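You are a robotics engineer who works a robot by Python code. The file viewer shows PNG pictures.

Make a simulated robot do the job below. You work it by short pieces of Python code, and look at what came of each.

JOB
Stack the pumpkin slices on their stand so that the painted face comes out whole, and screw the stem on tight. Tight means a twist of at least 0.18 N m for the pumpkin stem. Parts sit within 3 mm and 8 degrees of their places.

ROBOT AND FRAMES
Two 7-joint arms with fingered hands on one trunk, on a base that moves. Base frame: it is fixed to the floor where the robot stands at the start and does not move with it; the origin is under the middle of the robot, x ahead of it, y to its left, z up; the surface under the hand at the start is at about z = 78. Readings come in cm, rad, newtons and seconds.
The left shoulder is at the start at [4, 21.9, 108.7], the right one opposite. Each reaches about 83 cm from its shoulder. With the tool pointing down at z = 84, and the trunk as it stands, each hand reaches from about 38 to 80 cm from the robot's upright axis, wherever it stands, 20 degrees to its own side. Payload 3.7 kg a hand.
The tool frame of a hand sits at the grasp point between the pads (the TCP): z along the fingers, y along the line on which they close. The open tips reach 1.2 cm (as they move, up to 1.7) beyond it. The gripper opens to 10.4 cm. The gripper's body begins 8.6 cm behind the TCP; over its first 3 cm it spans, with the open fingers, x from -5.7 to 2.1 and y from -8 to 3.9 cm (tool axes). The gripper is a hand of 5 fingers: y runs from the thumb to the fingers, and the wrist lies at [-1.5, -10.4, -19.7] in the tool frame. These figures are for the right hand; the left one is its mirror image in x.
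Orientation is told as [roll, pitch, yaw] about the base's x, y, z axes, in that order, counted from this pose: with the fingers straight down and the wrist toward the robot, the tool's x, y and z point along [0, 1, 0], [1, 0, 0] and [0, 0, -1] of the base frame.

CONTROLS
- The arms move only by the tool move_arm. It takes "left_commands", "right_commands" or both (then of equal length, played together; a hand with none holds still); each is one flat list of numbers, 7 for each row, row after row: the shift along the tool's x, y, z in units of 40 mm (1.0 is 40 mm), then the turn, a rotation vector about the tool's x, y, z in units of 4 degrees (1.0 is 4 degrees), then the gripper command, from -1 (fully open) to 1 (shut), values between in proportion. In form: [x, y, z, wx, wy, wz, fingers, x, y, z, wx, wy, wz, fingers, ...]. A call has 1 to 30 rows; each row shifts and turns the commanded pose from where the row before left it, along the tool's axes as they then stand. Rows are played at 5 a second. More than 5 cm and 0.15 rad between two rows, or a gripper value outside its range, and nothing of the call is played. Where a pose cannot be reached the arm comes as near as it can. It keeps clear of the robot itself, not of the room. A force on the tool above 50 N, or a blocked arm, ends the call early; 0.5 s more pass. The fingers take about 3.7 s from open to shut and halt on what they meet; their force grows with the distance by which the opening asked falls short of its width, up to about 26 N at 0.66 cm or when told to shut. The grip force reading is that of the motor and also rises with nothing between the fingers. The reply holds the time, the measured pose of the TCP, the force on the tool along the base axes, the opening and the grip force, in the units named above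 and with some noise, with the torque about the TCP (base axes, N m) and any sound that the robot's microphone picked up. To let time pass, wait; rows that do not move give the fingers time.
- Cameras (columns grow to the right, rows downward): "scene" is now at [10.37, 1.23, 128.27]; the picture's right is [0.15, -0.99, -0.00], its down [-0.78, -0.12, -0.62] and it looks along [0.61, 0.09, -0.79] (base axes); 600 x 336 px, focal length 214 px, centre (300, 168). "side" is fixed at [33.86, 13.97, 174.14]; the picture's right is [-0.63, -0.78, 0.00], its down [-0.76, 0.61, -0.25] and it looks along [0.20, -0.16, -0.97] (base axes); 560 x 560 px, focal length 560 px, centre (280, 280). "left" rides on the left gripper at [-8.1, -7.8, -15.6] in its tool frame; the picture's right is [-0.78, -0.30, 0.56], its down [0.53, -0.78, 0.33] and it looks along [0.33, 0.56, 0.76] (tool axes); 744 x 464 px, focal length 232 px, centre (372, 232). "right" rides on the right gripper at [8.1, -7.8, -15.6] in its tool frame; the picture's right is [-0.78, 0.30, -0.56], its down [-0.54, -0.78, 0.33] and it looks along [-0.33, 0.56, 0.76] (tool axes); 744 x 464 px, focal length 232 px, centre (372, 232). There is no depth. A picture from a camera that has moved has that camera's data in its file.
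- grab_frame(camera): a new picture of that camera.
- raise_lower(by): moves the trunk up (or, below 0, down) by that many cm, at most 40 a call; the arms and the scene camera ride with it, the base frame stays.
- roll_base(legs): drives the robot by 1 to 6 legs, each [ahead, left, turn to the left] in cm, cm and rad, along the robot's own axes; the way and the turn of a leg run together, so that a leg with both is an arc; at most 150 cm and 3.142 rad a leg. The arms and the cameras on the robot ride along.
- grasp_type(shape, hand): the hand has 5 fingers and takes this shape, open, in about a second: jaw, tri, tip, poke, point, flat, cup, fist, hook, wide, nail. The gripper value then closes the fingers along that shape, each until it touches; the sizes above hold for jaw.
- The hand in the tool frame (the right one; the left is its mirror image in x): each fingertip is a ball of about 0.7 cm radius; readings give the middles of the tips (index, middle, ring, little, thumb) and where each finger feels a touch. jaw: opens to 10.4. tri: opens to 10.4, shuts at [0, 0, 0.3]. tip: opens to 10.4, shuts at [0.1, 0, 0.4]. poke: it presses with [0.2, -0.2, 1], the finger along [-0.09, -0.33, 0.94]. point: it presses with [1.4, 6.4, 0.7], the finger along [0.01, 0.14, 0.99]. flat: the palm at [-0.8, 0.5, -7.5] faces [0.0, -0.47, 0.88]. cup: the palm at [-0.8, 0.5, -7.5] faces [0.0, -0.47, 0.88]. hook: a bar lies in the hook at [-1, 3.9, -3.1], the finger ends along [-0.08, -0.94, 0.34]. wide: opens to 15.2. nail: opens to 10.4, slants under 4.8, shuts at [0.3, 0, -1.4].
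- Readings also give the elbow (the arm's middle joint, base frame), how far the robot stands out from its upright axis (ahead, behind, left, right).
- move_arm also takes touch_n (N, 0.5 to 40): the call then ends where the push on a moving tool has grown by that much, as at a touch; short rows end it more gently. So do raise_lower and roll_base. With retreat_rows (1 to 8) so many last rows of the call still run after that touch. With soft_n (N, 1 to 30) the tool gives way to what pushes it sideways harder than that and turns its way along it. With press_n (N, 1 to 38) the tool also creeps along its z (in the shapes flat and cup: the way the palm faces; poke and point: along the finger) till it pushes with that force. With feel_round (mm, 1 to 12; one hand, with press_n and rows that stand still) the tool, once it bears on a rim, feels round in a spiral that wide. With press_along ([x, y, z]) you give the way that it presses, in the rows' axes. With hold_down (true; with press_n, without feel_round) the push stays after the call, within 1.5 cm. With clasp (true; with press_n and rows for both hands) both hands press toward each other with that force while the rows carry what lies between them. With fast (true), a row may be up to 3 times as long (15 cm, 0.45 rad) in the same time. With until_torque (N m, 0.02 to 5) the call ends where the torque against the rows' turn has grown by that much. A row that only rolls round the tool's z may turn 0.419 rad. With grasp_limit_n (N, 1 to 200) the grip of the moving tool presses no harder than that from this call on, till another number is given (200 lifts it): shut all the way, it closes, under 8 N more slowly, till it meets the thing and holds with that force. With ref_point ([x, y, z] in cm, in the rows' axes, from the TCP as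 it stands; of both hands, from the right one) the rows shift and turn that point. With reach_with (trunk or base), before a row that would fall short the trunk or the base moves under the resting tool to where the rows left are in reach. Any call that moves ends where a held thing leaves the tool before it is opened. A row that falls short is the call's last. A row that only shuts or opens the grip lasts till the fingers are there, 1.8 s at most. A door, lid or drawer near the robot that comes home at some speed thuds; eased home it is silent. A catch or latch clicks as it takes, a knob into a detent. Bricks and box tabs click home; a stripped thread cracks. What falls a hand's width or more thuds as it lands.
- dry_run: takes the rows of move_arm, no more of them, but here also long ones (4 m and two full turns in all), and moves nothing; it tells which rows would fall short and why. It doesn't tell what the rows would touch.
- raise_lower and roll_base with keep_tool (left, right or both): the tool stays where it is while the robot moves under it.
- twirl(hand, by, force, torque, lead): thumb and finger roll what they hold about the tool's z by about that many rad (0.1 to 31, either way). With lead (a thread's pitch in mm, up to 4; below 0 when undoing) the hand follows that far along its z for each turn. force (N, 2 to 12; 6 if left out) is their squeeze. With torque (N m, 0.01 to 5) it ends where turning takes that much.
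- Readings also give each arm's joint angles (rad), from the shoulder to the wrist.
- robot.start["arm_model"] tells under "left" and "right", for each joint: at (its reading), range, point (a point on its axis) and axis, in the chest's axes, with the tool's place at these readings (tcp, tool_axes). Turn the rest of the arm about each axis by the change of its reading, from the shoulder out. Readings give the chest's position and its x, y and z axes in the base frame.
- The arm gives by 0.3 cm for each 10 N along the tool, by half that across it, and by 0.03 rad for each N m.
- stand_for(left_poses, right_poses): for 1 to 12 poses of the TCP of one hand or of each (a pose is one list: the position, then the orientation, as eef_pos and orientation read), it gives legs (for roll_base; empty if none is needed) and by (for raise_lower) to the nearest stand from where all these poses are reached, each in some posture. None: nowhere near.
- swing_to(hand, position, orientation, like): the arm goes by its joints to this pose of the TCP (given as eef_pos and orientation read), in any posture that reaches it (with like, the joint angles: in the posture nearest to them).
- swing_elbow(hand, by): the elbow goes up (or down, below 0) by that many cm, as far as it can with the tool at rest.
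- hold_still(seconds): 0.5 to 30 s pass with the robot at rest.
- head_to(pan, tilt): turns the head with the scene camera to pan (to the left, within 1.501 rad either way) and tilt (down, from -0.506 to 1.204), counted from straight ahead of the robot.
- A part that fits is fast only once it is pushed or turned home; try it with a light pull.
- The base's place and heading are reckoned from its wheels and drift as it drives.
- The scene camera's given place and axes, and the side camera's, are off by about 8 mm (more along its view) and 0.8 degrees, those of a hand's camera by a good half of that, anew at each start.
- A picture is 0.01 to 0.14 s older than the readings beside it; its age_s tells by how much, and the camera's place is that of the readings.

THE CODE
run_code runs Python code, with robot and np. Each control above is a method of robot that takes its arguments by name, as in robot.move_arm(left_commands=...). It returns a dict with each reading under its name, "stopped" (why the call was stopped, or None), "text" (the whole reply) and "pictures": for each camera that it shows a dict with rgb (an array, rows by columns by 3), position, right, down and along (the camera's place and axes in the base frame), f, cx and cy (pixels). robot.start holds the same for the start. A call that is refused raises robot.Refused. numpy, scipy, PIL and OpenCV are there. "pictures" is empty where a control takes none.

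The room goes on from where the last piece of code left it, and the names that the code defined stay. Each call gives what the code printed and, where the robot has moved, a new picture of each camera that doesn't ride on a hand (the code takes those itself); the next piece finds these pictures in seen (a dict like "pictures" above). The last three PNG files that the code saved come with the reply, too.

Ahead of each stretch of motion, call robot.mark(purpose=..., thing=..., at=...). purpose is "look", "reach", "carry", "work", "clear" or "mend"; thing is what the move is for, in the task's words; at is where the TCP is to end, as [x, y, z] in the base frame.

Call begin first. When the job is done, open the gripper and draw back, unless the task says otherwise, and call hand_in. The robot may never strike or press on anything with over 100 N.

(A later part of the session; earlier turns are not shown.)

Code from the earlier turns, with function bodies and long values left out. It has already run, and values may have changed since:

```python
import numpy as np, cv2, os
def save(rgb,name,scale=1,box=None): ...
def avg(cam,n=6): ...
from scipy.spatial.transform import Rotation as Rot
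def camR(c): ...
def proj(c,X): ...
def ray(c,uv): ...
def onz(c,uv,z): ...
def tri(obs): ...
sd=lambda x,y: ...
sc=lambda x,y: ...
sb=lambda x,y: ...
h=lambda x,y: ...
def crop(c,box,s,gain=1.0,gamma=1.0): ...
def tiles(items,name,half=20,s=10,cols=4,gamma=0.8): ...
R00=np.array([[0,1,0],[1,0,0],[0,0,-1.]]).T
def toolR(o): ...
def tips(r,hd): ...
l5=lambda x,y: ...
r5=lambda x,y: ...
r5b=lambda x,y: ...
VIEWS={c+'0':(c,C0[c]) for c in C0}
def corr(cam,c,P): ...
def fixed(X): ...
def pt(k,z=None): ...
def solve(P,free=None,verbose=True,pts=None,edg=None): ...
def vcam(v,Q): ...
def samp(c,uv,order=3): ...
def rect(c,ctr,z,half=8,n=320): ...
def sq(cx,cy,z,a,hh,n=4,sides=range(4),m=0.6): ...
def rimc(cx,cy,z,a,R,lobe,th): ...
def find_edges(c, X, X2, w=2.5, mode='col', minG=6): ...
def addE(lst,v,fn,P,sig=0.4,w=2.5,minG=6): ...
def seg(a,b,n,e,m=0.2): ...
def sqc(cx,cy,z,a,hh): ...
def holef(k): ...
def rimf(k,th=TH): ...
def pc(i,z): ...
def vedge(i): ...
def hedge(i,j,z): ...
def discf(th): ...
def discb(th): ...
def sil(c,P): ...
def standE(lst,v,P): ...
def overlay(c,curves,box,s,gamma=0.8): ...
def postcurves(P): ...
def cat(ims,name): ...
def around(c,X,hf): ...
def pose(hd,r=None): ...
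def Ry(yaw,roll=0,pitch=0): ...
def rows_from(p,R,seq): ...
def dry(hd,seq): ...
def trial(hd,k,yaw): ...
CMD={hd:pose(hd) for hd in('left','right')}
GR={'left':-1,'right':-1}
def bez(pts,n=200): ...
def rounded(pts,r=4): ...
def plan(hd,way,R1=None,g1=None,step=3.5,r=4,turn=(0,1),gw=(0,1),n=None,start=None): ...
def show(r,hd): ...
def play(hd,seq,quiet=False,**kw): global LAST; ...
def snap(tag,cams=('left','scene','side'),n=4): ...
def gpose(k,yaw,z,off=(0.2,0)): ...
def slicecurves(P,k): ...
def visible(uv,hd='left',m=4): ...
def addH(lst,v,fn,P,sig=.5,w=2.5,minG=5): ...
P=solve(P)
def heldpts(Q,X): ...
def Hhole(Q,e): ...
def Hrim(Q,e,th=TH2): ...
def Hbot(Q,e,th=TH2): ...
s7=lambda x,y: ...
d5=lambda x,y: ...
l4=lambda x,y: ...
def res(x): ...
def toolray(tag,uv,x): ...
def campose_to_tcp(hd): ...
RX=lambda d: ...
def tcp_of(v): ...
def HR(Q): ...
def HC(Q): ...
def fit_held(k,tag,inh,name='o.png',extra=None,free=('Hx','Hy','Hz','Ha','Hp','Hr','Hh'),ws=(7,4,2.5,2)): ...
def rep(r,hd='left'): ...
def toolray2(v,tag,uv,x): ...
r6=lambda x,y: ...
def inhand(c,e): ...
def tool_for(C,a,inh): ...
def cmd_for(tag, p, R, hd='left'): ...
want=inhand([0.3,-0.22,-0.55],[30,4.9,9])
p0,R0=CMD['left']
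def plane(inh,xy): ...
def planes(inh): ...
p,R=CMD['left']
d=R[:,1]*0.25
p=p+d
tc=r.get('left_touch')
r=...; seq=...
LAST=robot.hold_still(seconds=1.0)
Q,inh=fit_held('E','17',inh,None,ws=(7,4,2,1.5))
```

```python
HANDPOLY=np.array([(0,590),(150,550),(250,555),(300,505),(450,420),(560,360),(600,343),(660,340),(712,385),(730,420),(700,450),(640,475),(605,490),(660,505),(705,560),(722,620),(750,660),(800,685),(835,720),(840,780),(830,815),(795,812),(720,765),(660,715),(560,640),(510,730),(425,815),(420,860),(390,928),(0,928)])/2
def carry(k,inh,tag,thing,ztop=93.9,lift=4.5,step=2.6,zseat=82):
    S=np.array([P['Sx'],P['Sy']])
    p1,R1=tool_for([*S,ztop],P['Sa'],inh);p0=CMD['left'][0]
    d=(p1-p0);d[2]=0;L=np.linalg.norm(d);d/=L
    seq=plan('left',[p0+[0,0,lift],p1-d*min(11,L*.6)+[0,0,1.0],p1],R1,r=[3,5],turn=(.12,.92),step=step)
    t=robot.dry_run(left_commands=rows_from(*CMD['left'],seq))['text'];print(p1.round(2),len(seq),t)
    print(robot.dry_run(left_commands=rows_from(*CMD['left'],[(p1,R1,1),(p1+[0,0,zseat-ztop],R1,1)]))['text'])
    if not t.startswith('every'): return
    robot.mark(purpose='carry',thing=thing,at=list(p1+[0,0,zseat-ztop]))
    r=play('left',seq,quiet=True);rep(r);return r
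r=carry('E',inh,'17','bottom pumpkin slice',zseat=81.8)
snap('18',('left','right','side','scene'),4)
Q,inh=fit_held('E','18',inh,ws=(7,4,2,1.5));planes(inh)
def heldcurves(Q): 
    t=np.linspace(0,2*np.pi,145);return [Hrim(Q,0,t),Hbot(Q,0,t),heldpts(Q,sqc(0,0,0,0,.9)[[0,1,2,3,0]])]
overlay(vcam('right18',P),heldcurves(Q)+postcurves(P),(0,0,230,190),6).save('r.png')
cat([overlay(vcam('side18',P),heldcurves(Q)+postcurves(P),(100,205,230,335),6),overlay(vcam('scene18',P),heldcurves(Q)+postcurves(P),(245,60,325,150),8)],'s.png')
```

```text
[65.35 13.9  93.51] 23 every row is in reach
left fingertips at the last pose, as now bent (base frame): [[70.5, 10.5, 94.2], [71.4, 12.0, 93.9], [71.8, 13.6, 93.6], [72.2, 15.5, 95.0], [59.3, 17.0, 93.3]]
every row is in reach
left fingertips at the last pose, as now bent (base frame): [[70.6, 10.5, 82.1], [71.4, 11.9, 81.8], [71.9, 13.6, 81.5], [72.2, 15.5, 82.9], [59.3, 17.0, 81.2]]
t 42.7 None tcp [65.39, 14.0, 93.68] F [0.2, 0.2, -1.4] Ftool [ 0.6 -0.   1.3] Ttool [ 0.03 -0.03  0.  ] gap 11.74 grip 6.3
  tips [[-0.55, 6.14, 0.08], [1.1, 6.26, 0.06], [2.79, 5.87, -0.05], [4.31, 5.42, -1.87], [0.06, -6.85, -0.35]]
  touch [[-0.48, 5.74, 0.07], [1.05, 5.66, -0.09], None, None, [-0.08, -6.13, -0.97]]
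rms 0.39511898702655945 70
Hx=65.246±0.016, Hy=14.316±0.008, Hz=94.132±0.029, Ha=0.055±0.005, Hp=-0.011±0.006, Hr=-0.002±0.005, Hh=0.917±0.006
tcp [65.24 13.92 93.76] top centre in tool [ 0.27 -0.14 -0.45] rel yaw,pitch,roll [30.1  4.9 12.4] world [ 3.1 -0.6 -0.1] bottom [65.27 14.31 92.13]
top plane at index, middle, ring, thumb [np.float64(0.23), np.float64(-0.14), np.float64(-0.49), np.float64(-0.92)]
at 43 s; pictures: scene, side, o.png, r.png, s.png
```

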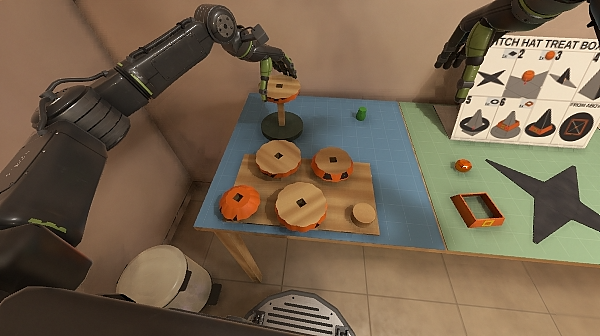

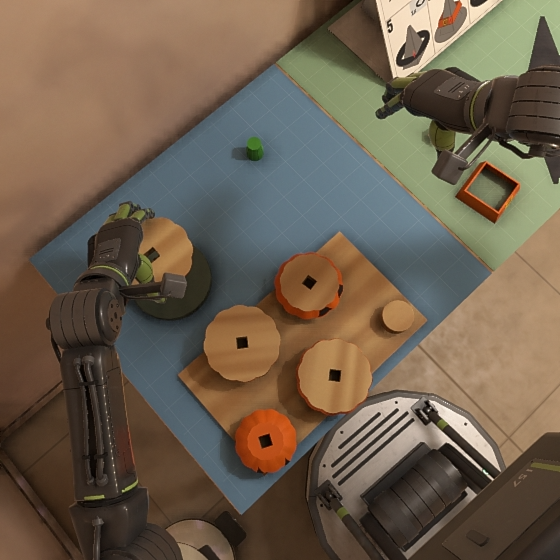

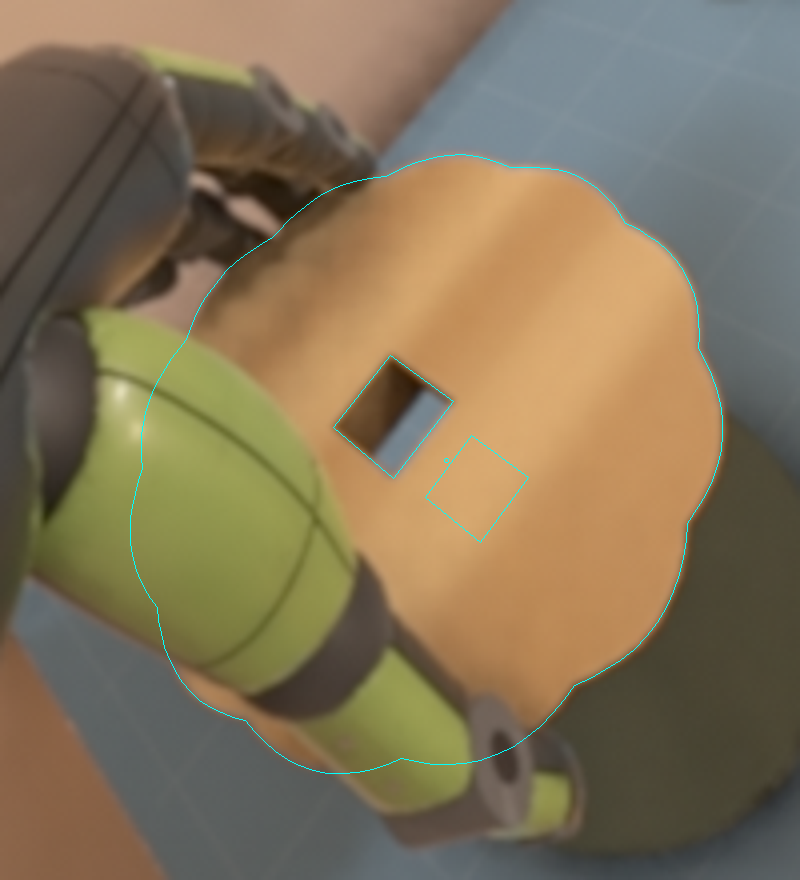

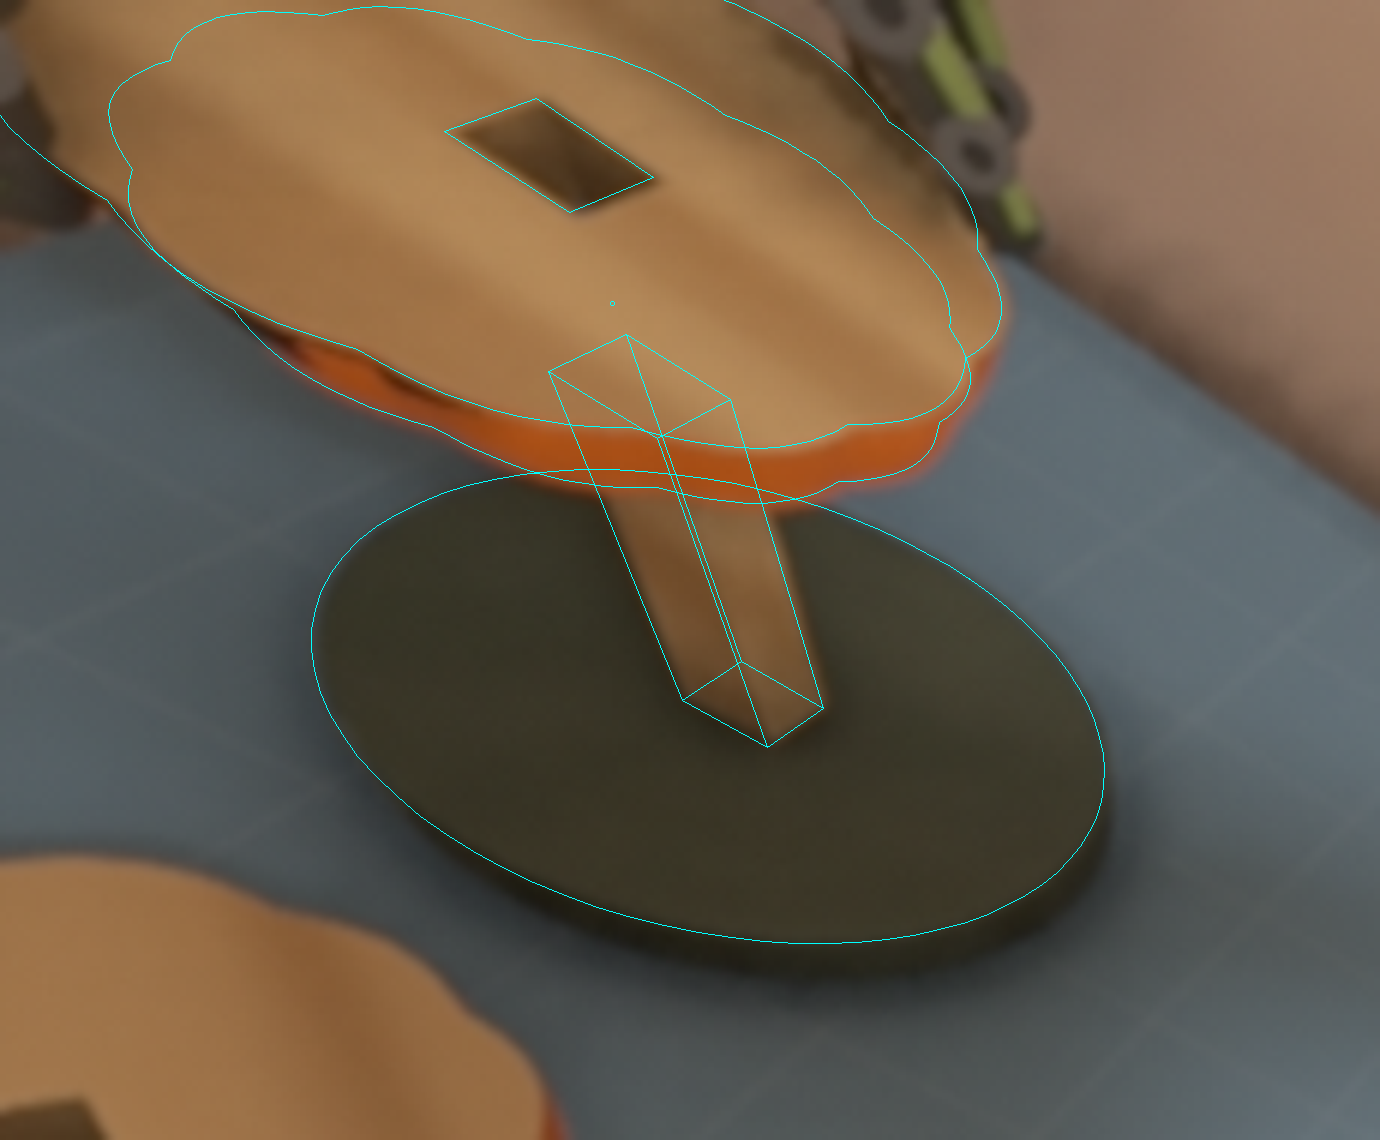

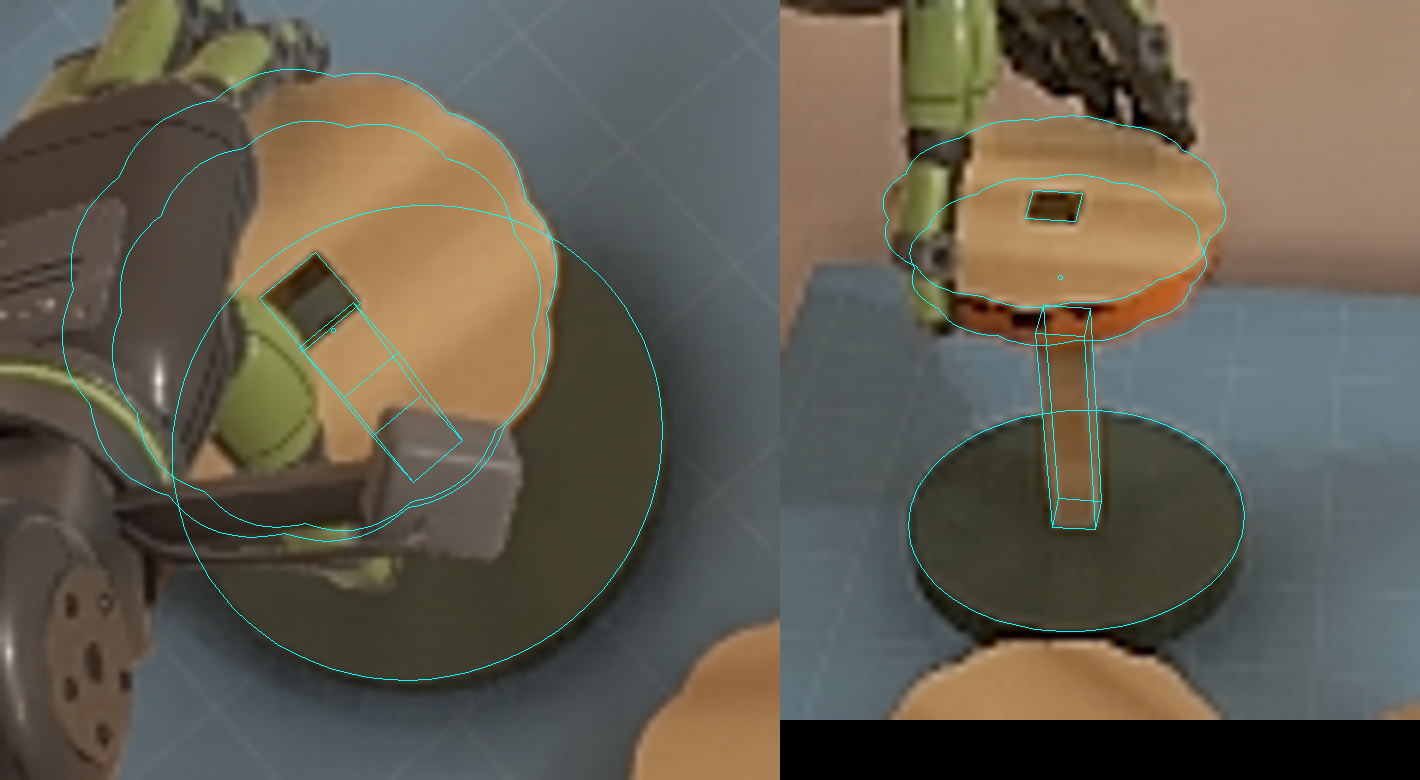

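```python
p,R=CMD['left']
seq=plan('left',[p+[0.02,0,-4.0]],n=8)
r=play('left',seq,quiet=True,touch_n=3);rep(r)
snap('19',('left',),3);Q,inh=fit_held('E','19',inh,ws=(7,4,2,1.5));planes(inh)
```

```text
t 45.8 None tcp [65.31, 13.8, 89.61] F [0.6, 0.0, -1.2] Ftool [0.5 0.4 1.2] Ttool [ 0.01 -0.01  0.02] gap 11.74 grip 6.1
  tips [[-0.53, 6.12, 0.11], [1.1, 6.26, 0.06], [2.79, 5.87, -0.05], [4.31, 5.42, -1.87], [0.06, -6.85, -0.35]]
  touch [[-0.49, 5.72, 0.21], [1.07, 5.76, -0.12], None, None, [0.07, -6.05, -1.0]]
rms 0.5808232731678487 67
Hx=65.250±0.016, Hy=14.331±0.006, Hz=89.918±0.030, Ha=0.058±0.005, Hp=-0.029±0.006, Hr=0.020±0.005, Hh=0.906±0.006
tcp [65.19 13.94 89.59] top centre in tool [ 0.29 -0.09 -0.41] rel yaw,pitch,roll [30.   4.6 14.1] world [ 3.3 -1.7  1.2] bottom [65.31 14.37 87.92]
top plane at index, middle, ring, thumb [np.float64(0.27), np.float64(-0.14), np.float64(-0.55), np.float64(-0.84)]
at 46 s; pictures: scene, side, o.png
```

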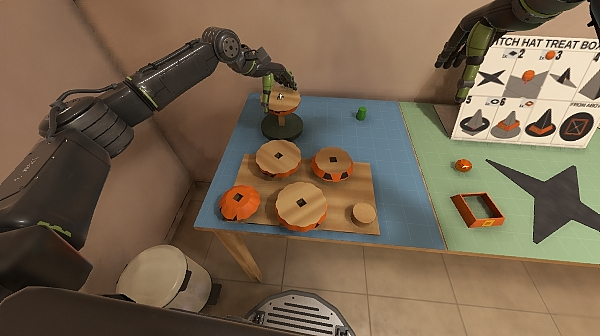

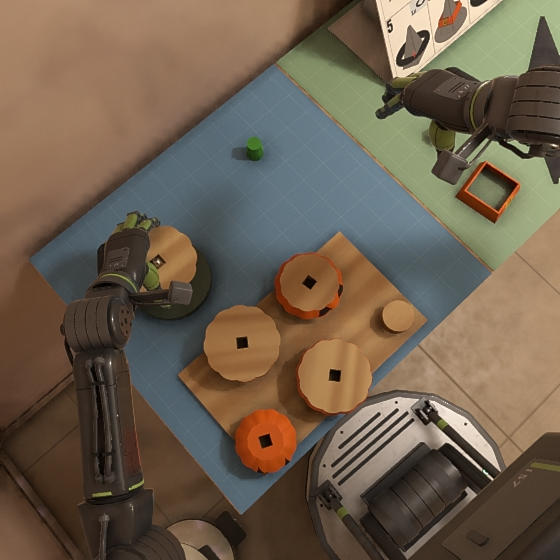

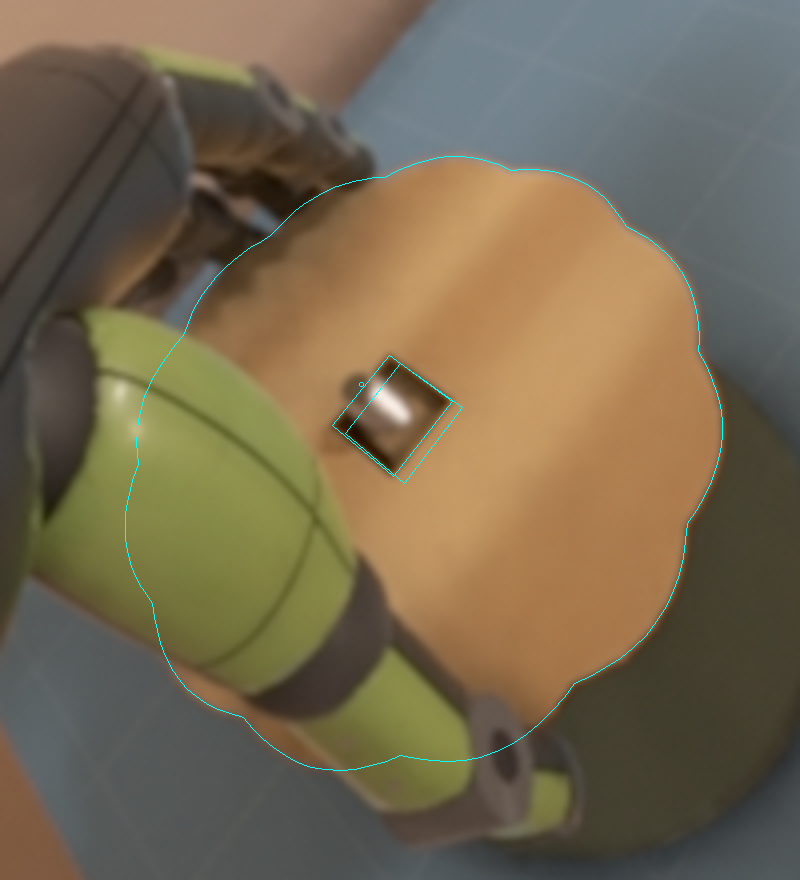

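```python
p,R=CMD['left']
seq=plan('left',[p+[0.03,0,-8.15]],n=12)
r=play('left',seq,quiet=True,touch_n=3.5);rep(r)
snap('20',('left',),3);Q,inh=fit_held('E','20',inh,ws=(7,4,2,1.5));planes(inh)
```

```text
t 47.0 stopped in row 3 (left hand): the force on the tool changed by as much as was asked; the commanded pose now lies on the row's line, as far along as the tool got tcp [65.21, 13.88, 89.35] F [-4.4, 2.6, 0.5] Ftool [ 0.1 -5.  -1. ] Ttool [-0.06 -0.03  0.05] gap 10.95 grip 5.9
  tips [[-0.65, 5.81, 0.29], [1.08, 6.04, 0.34], [2.79, 5.87, -0.05], [4.26, 5.36, -1.74], [0.04, -6.35, -0.2]]
  touch [None, [1.3, 5.91, 0.94], [2.77, 5.46, 0.54], None, [0.02, -5.75, -0.85]]
rms 0.9575871490458494 72
Hx=65.424±0.024, Hy=14.265±0.012, Hz=89.060±0.048, Ha=0.060±0.006, Hp=0.060±0.005, Hr=0.048±0.006, Hh=0.814±0.010
tcp [65.1  13.85 89.35] top centre in tool [0.57 0.08 0.18] rel yaw,pitch,roll [30.3  9.8 13.3] world [3.4 3.4 2.8] bottom [65.3  14.36 87.07]
top plane at index, middle, ring, thumb [np.float64(1.43), np.float64(1.04), np.float64(0.61), np.float64(-0.79)]
at 47 s; pictures: scene, side, o.png
```

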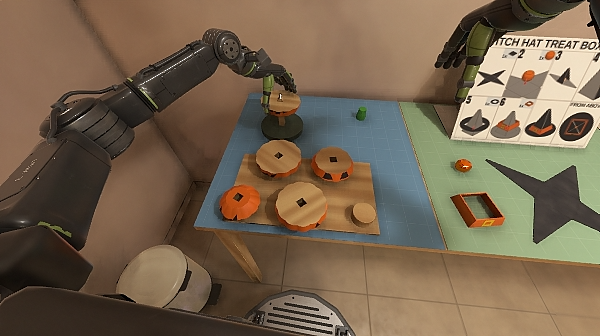

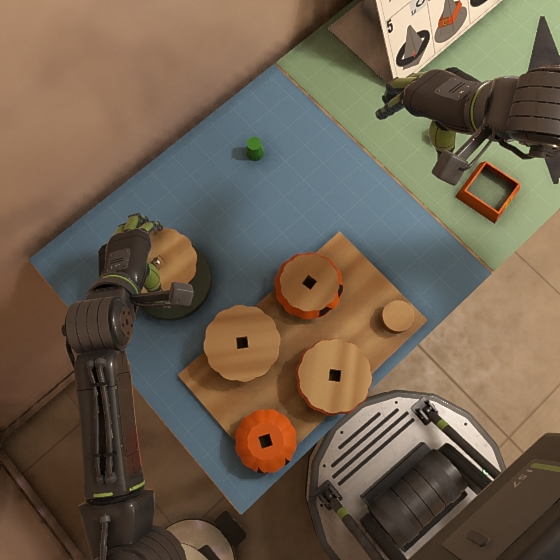

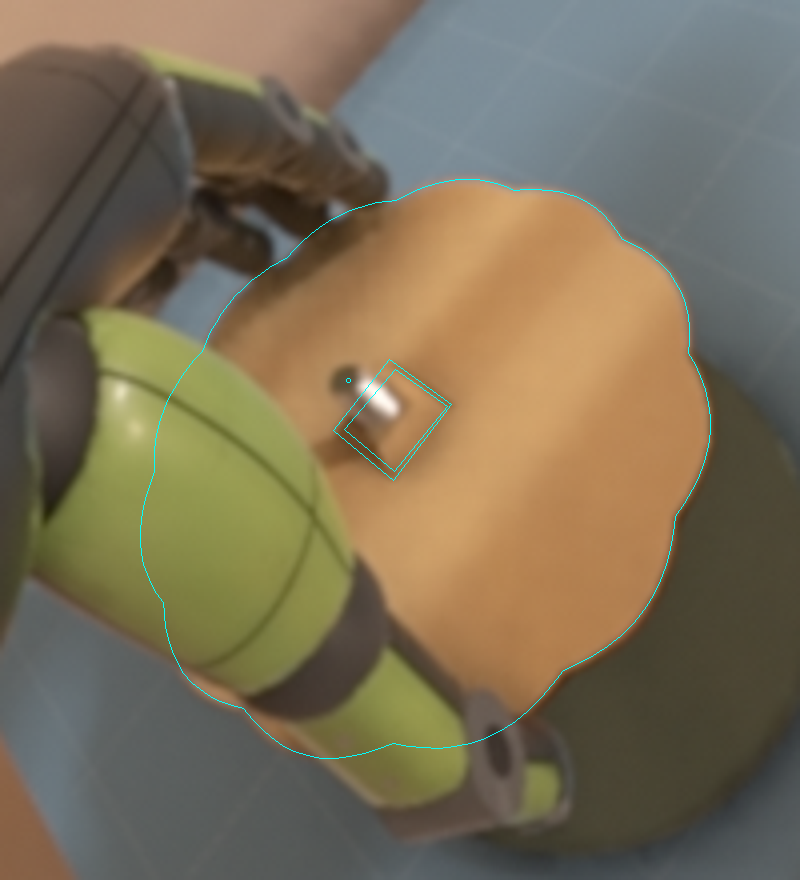

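```python
p,R=CMD['left'];GR['left']=-0.3
seq=plan('left',[p+[0,0,-7.2]],n=10)
r=play('left',seq,quiet=True,touch_n=7);rep(r)
snap('21',('left','side','scene'),3);Q,inh=fit_held('E','21',inh,ws=(7,4,2,1.5));planes(inh)
```

```text
t 48.4 stopped in row 3 (left hand): the force on the tool changed by as much as was asked; the commanded pose now lies on the row's line, as far along as the tool got tcp [65.23, 13.98, 88.88] F [-4.7, 3.8, 0.5] Ftool [ 1.  -5.8 -1.3] Ttool [-0.04 -0.01 -0.01] gap 10.74 grip 5.6
  tips [[-0.57, 5.36, 0.33], [1.07, 5.98, 0.44], [2.7, 5.76, 0.02], [4.26, 5.13, -1.64], [-0.15, -6.04, -0.05]]
  touch [None, [0.9, 6.2, 1.08], [2.83, 5.7, 0.61], None, [-0.12, -5.44, -0.75]]
rms 1.0009532965997816 69
Hx=65.929±0.028, Hy=14.047±0.015, Hz=88.179±0.049, Ha=0.074±0.006, Hp=0.073±0.006, Hr=-0.024±0.006, Hh=0.848±0.011
tcp [65.14 14.02 88.83] top centre in tool [0.52 0.63 0.62] rel yaw,pitch,roll [31.6  8.6  9.1] world [ 4.3  4.2 -1.4] bottom [65.78 14.   86.18]
top plane at index, middle, ring, thumb [np.float64(1.55), np.float64(1.29), np.float64(0.99), np.float64(-0.34)]
at 48 s; pictures: scene, side, o.png
```

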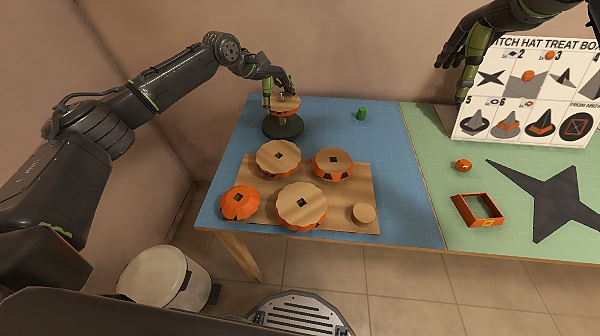

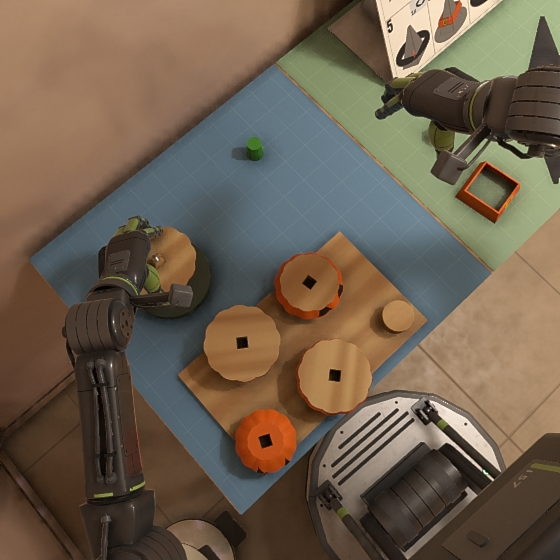

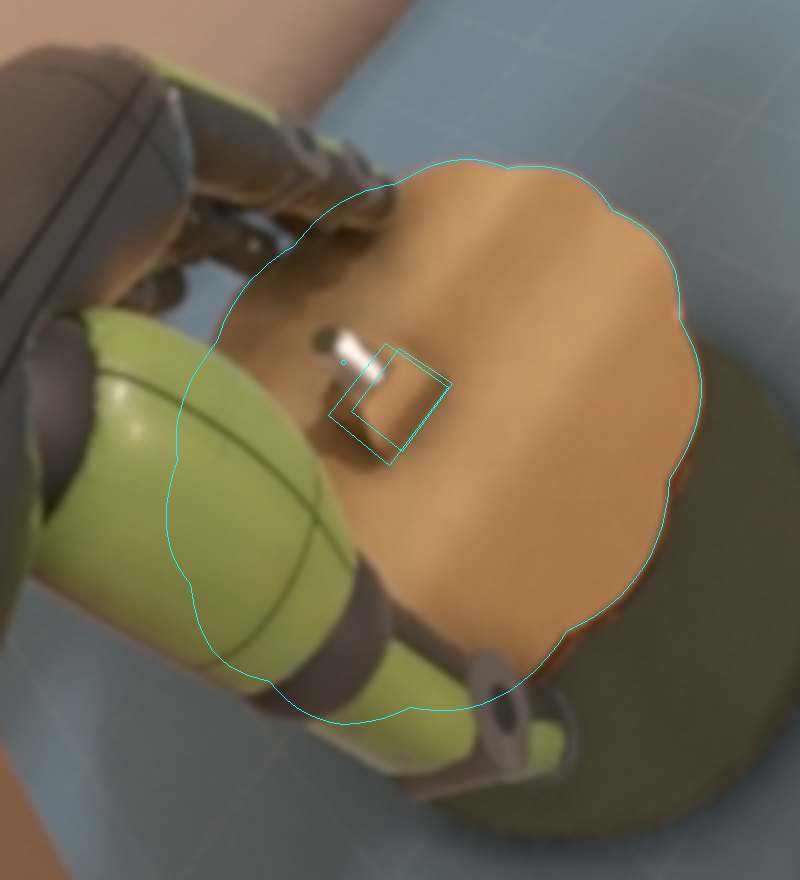

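```python
snap('21',('right',),3)
overlay(vcam('right21',P),heldcurves(Q)[:1]+postcurves(P)+[discb(np.linspace(0,6.3,80))(P,0)],(0,0,230,190),5).save('r.png')
cat([overlay(vcam('side21',P),postcurves(P),(100,205,230,335),6),overlay(vcam('scene21',P),postcurves(P)+[discb(np.linspace(0,6.3,80))(P,0)],(245,60,325,150),8)],'s.png')
```

```text
at 48 s; pictures: r.png, s.png
```

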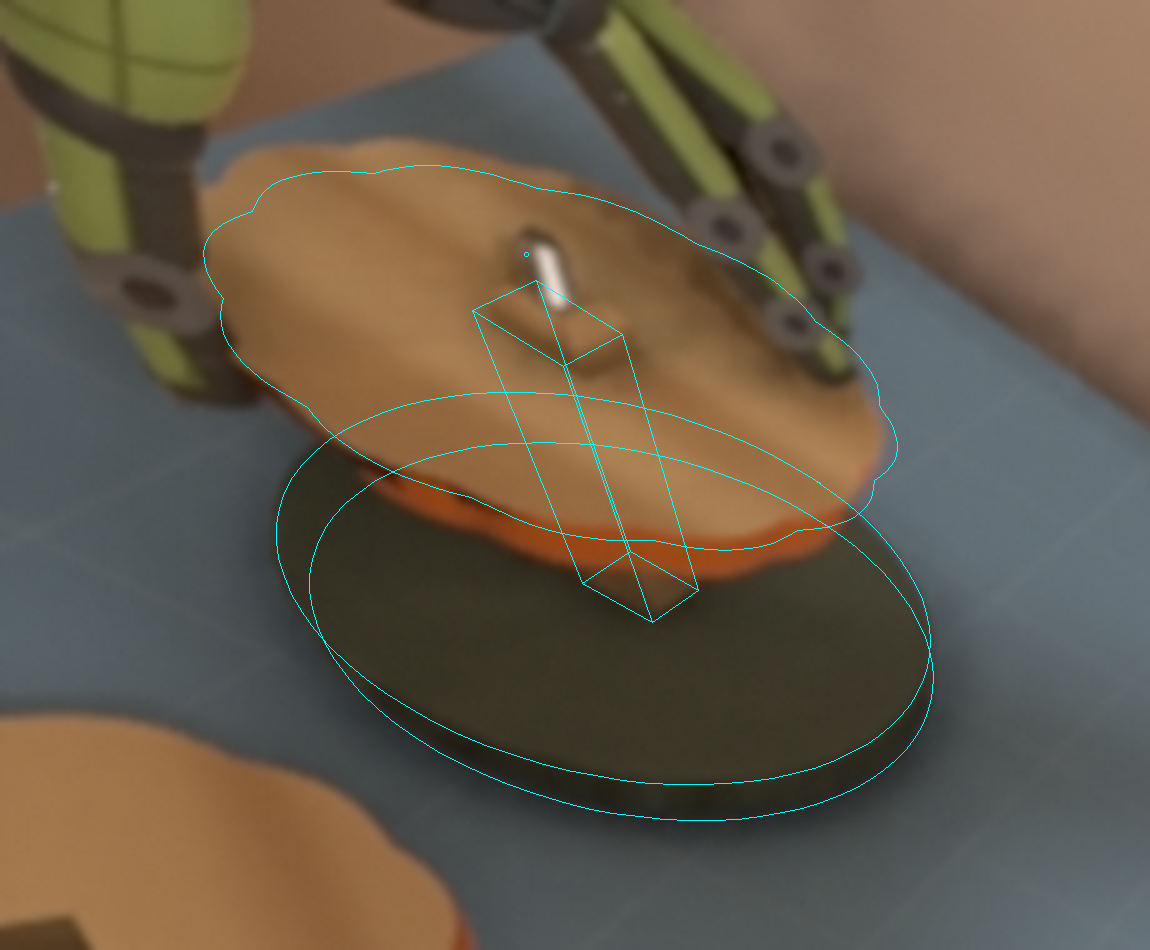

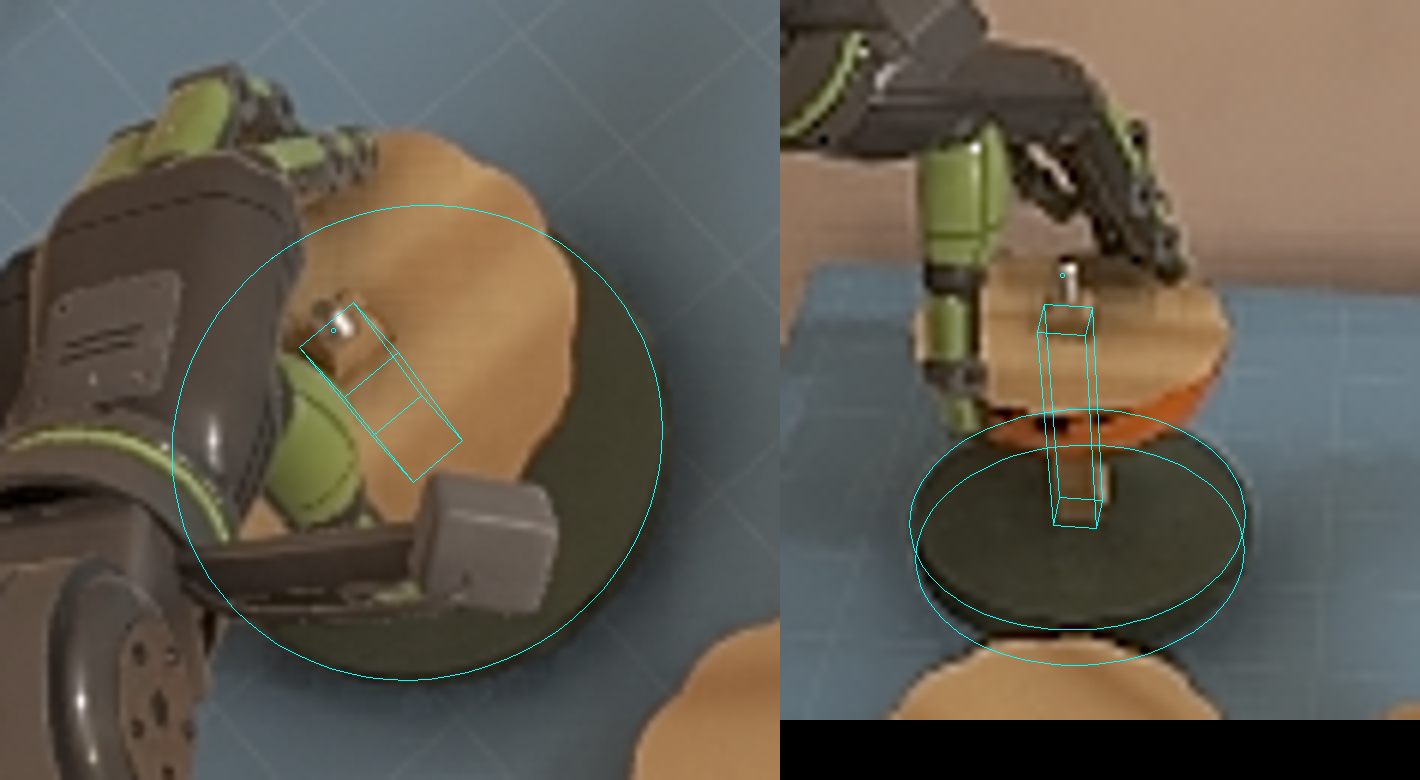

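```python
p,R=CMD['left'];pv=np.array([-0.1,-5.45,-0.75]);R2=R@RX(-3);p2=p+R@pv-R2@pv
seq=plan('left',[p2+[-0.1,0.05,-6.3]],R2,turn=(0,0.12),n=12)
r=play('left',seq,quiet=True,touch_n=9,grasp_limit_n=3);rep(r)
snap('22',('left','side','scene','right'),3);Q,inh=fit_held('E','22',inh,ws=(7,4,2,1.5));planes(inh)
overlay(vcam('right22',P),postcurves(P),(0,0,230,190),4).save('r.png')
```

```text
t 50.0 stopped in row 5 (left hand): the force on the tool changed by as much as was asked; the commanded pose now lies on the row's line, as far along as the tool got tcp [65.52, 14.04, 88.46] F [-2.9, 1.7, 1.7] Ftool [-0.2 -3.  -2.2] Ttool [-0.16  0.05  0.06] gap 10.74 grip 3.2
  tips [[-0.61, 5.63, 0.36], [1.01, 5.93, 0.33], [2.7, 5.76, 0.02], [4.26, 5.13, -1.64], [-0.15, -6.21, 0.1]]
  touch [None, [1.02, 5.81, 0.85], [2.87, 5.6, 0.63], None, [-0.08, -5.41, -1.57]]
rms 1.123166255365179 74
Hx=65.834±0.028, Hy=14.180±0.014, Hz=88.438±0.043, Ha=0.077±0.006, Hp=0.094±0.004, Hr=0.004±0.005, Hh=0.946±0.010
tcp [65.33 14.03 88.36] top centre in tool [ 0.34  0.39 -0.09] rel yaw,pitch,roll [31.3 13.8  9.8] world [4.4 5.4 0.2] bottom [65.65 14.19 86.45]
top plane at index, middle, ring, thumb [np.float64(1.36), np.float64(1.08), np.float64(0.72), np.float64(-1.66)]
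at 50 s; pictures: scene, side, o.png, r.png
```

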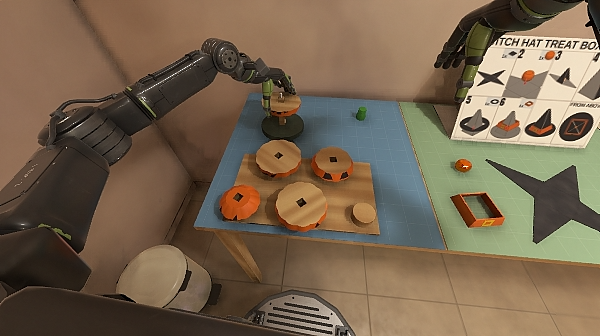

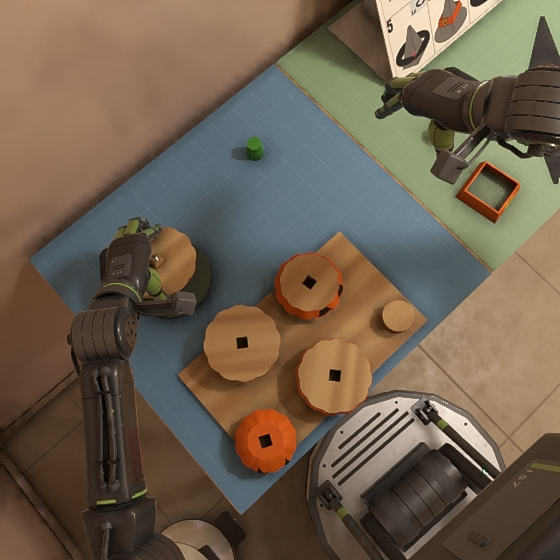

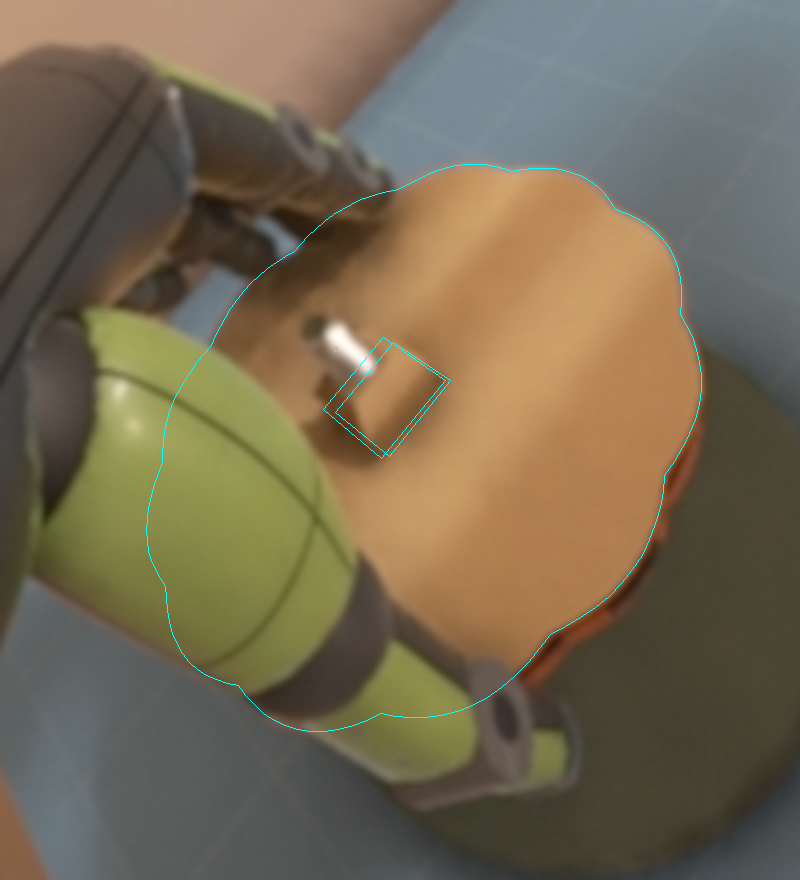

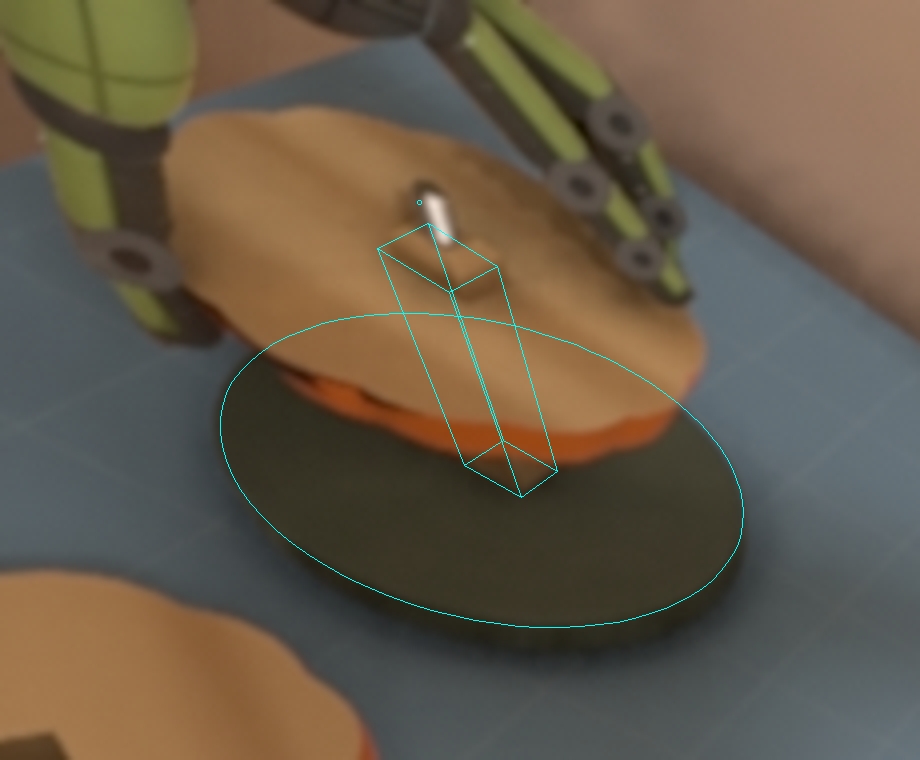

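```python
robot.mark(purpose='mend',thing='bottom pumpkin slice',at=[65.5,14.0,82.5])
p,R=CMD['left'];pv=np.array([-0.1,-5.41,-1.57]);R2=R@RX(-6);p2=p+R@pv-R2@pv
seq=plan('left',[p2+[0,0,-0.2]],R2,n=3)
seq+=plan('left',[p2+[-0.1,0.05,-6.9]],R2,n=12,start=(seq[-1][0],R2))
r=play('left',seq,quiet=True,touch_n=8,grasp_limit_n=2);rep(r)
snap('23',('left','side','scene','right'),3)
save(VIEWS['left23'][1]['rgb'],'o.png',3,(250,160,520,420))
overlay(vcam('right23',P),postcurves(P),(0,0,230,190),4).save('r.png')
```

```text
t 51.5 stopped in row 4 (left hand): the held thing left the tool; the commanded pose is now the measured one tcp [65.37, 14.17, 88.45] F [-2.6, 1.0, 0.5] Ftool [-0.4 -2.6 -1.1] Ttool [-0.02  0.05  0.01] gap 10.64 grip 2.4
  tips [[-0.57, 5.51, 0.37], [1.13, 5.84, 0.38], [2.7, 5.68, -0.01], [4.26, 5.13, -1.64], [-0.1, -6.4, -0.17]]
  touch [None, None, None, None, [-0.18, -5.48, -1.62]]
at 52 s; pictures: scene, side, o.png, r.png
```

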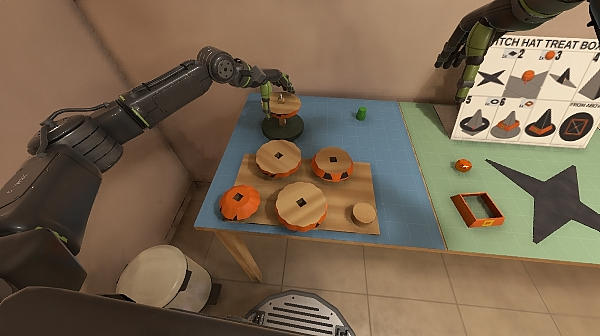

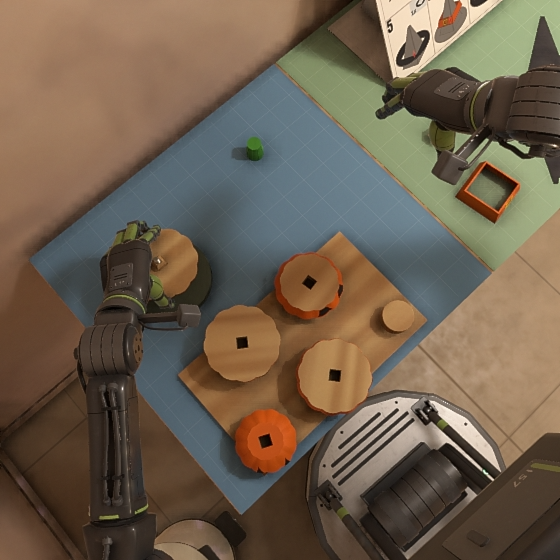

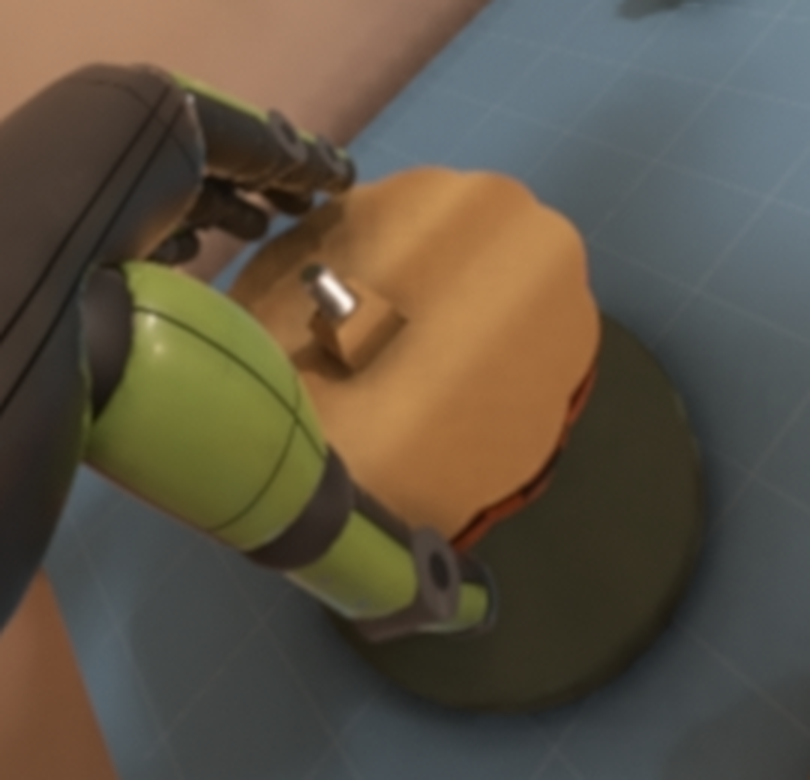

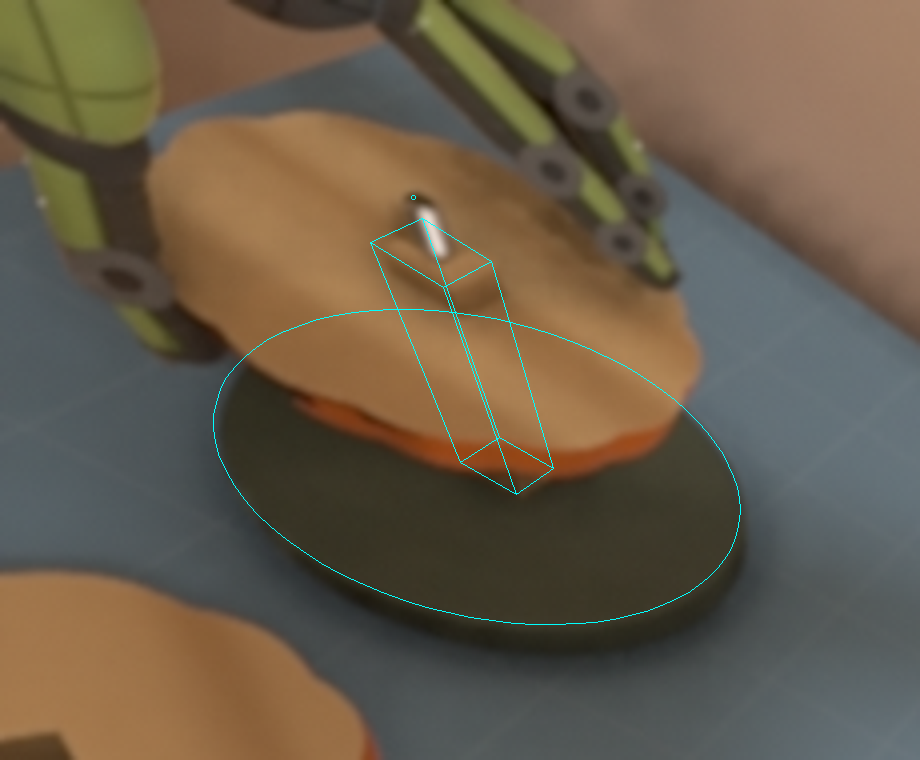

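```python
p,R=CMD['left']
seq=plan('left',[p+[-0.05,0.03,-5.9]],n=12)
r=play('left',seq,quiet=True,touch_n=6,grasp_limit_n=1.6);rep(r)
snap('24',('left','side','scene','right'),3)
save(VIEWS['left24'][1]['rgb'],'o.png',3,(250,160,520,420))
overlay(vcam('right24',P),postcurves(P),(0,0,230,190),4).save('r.png')
```

```text
t 57.6 stopped in row 12 (left hand): the force on the tool changed by as much as was asked; the commanded pose now lies on the row's line, as far along as the tool got tcp [65.35, 14.29, 83.44] F [-0.7, 2.4, 1.1] Ftool [ 1.5 -1.3 -1.9] Ttool [-0.04 -0.1  -0.05] gap 10.56 grip 1.7
  tips [[-0.6, 5.59, 0.39], [1.13, 5.84, 0.38], [2.7, 5.68, -0.01], [4.3, 5.27, -1.74], [-0.09, -6.28, 0.0]]
  touch [None, None, None, None, [-0.17, -5.5, -1.34]]
at 59 s; pictures: scene, side, o.png, r.png
```

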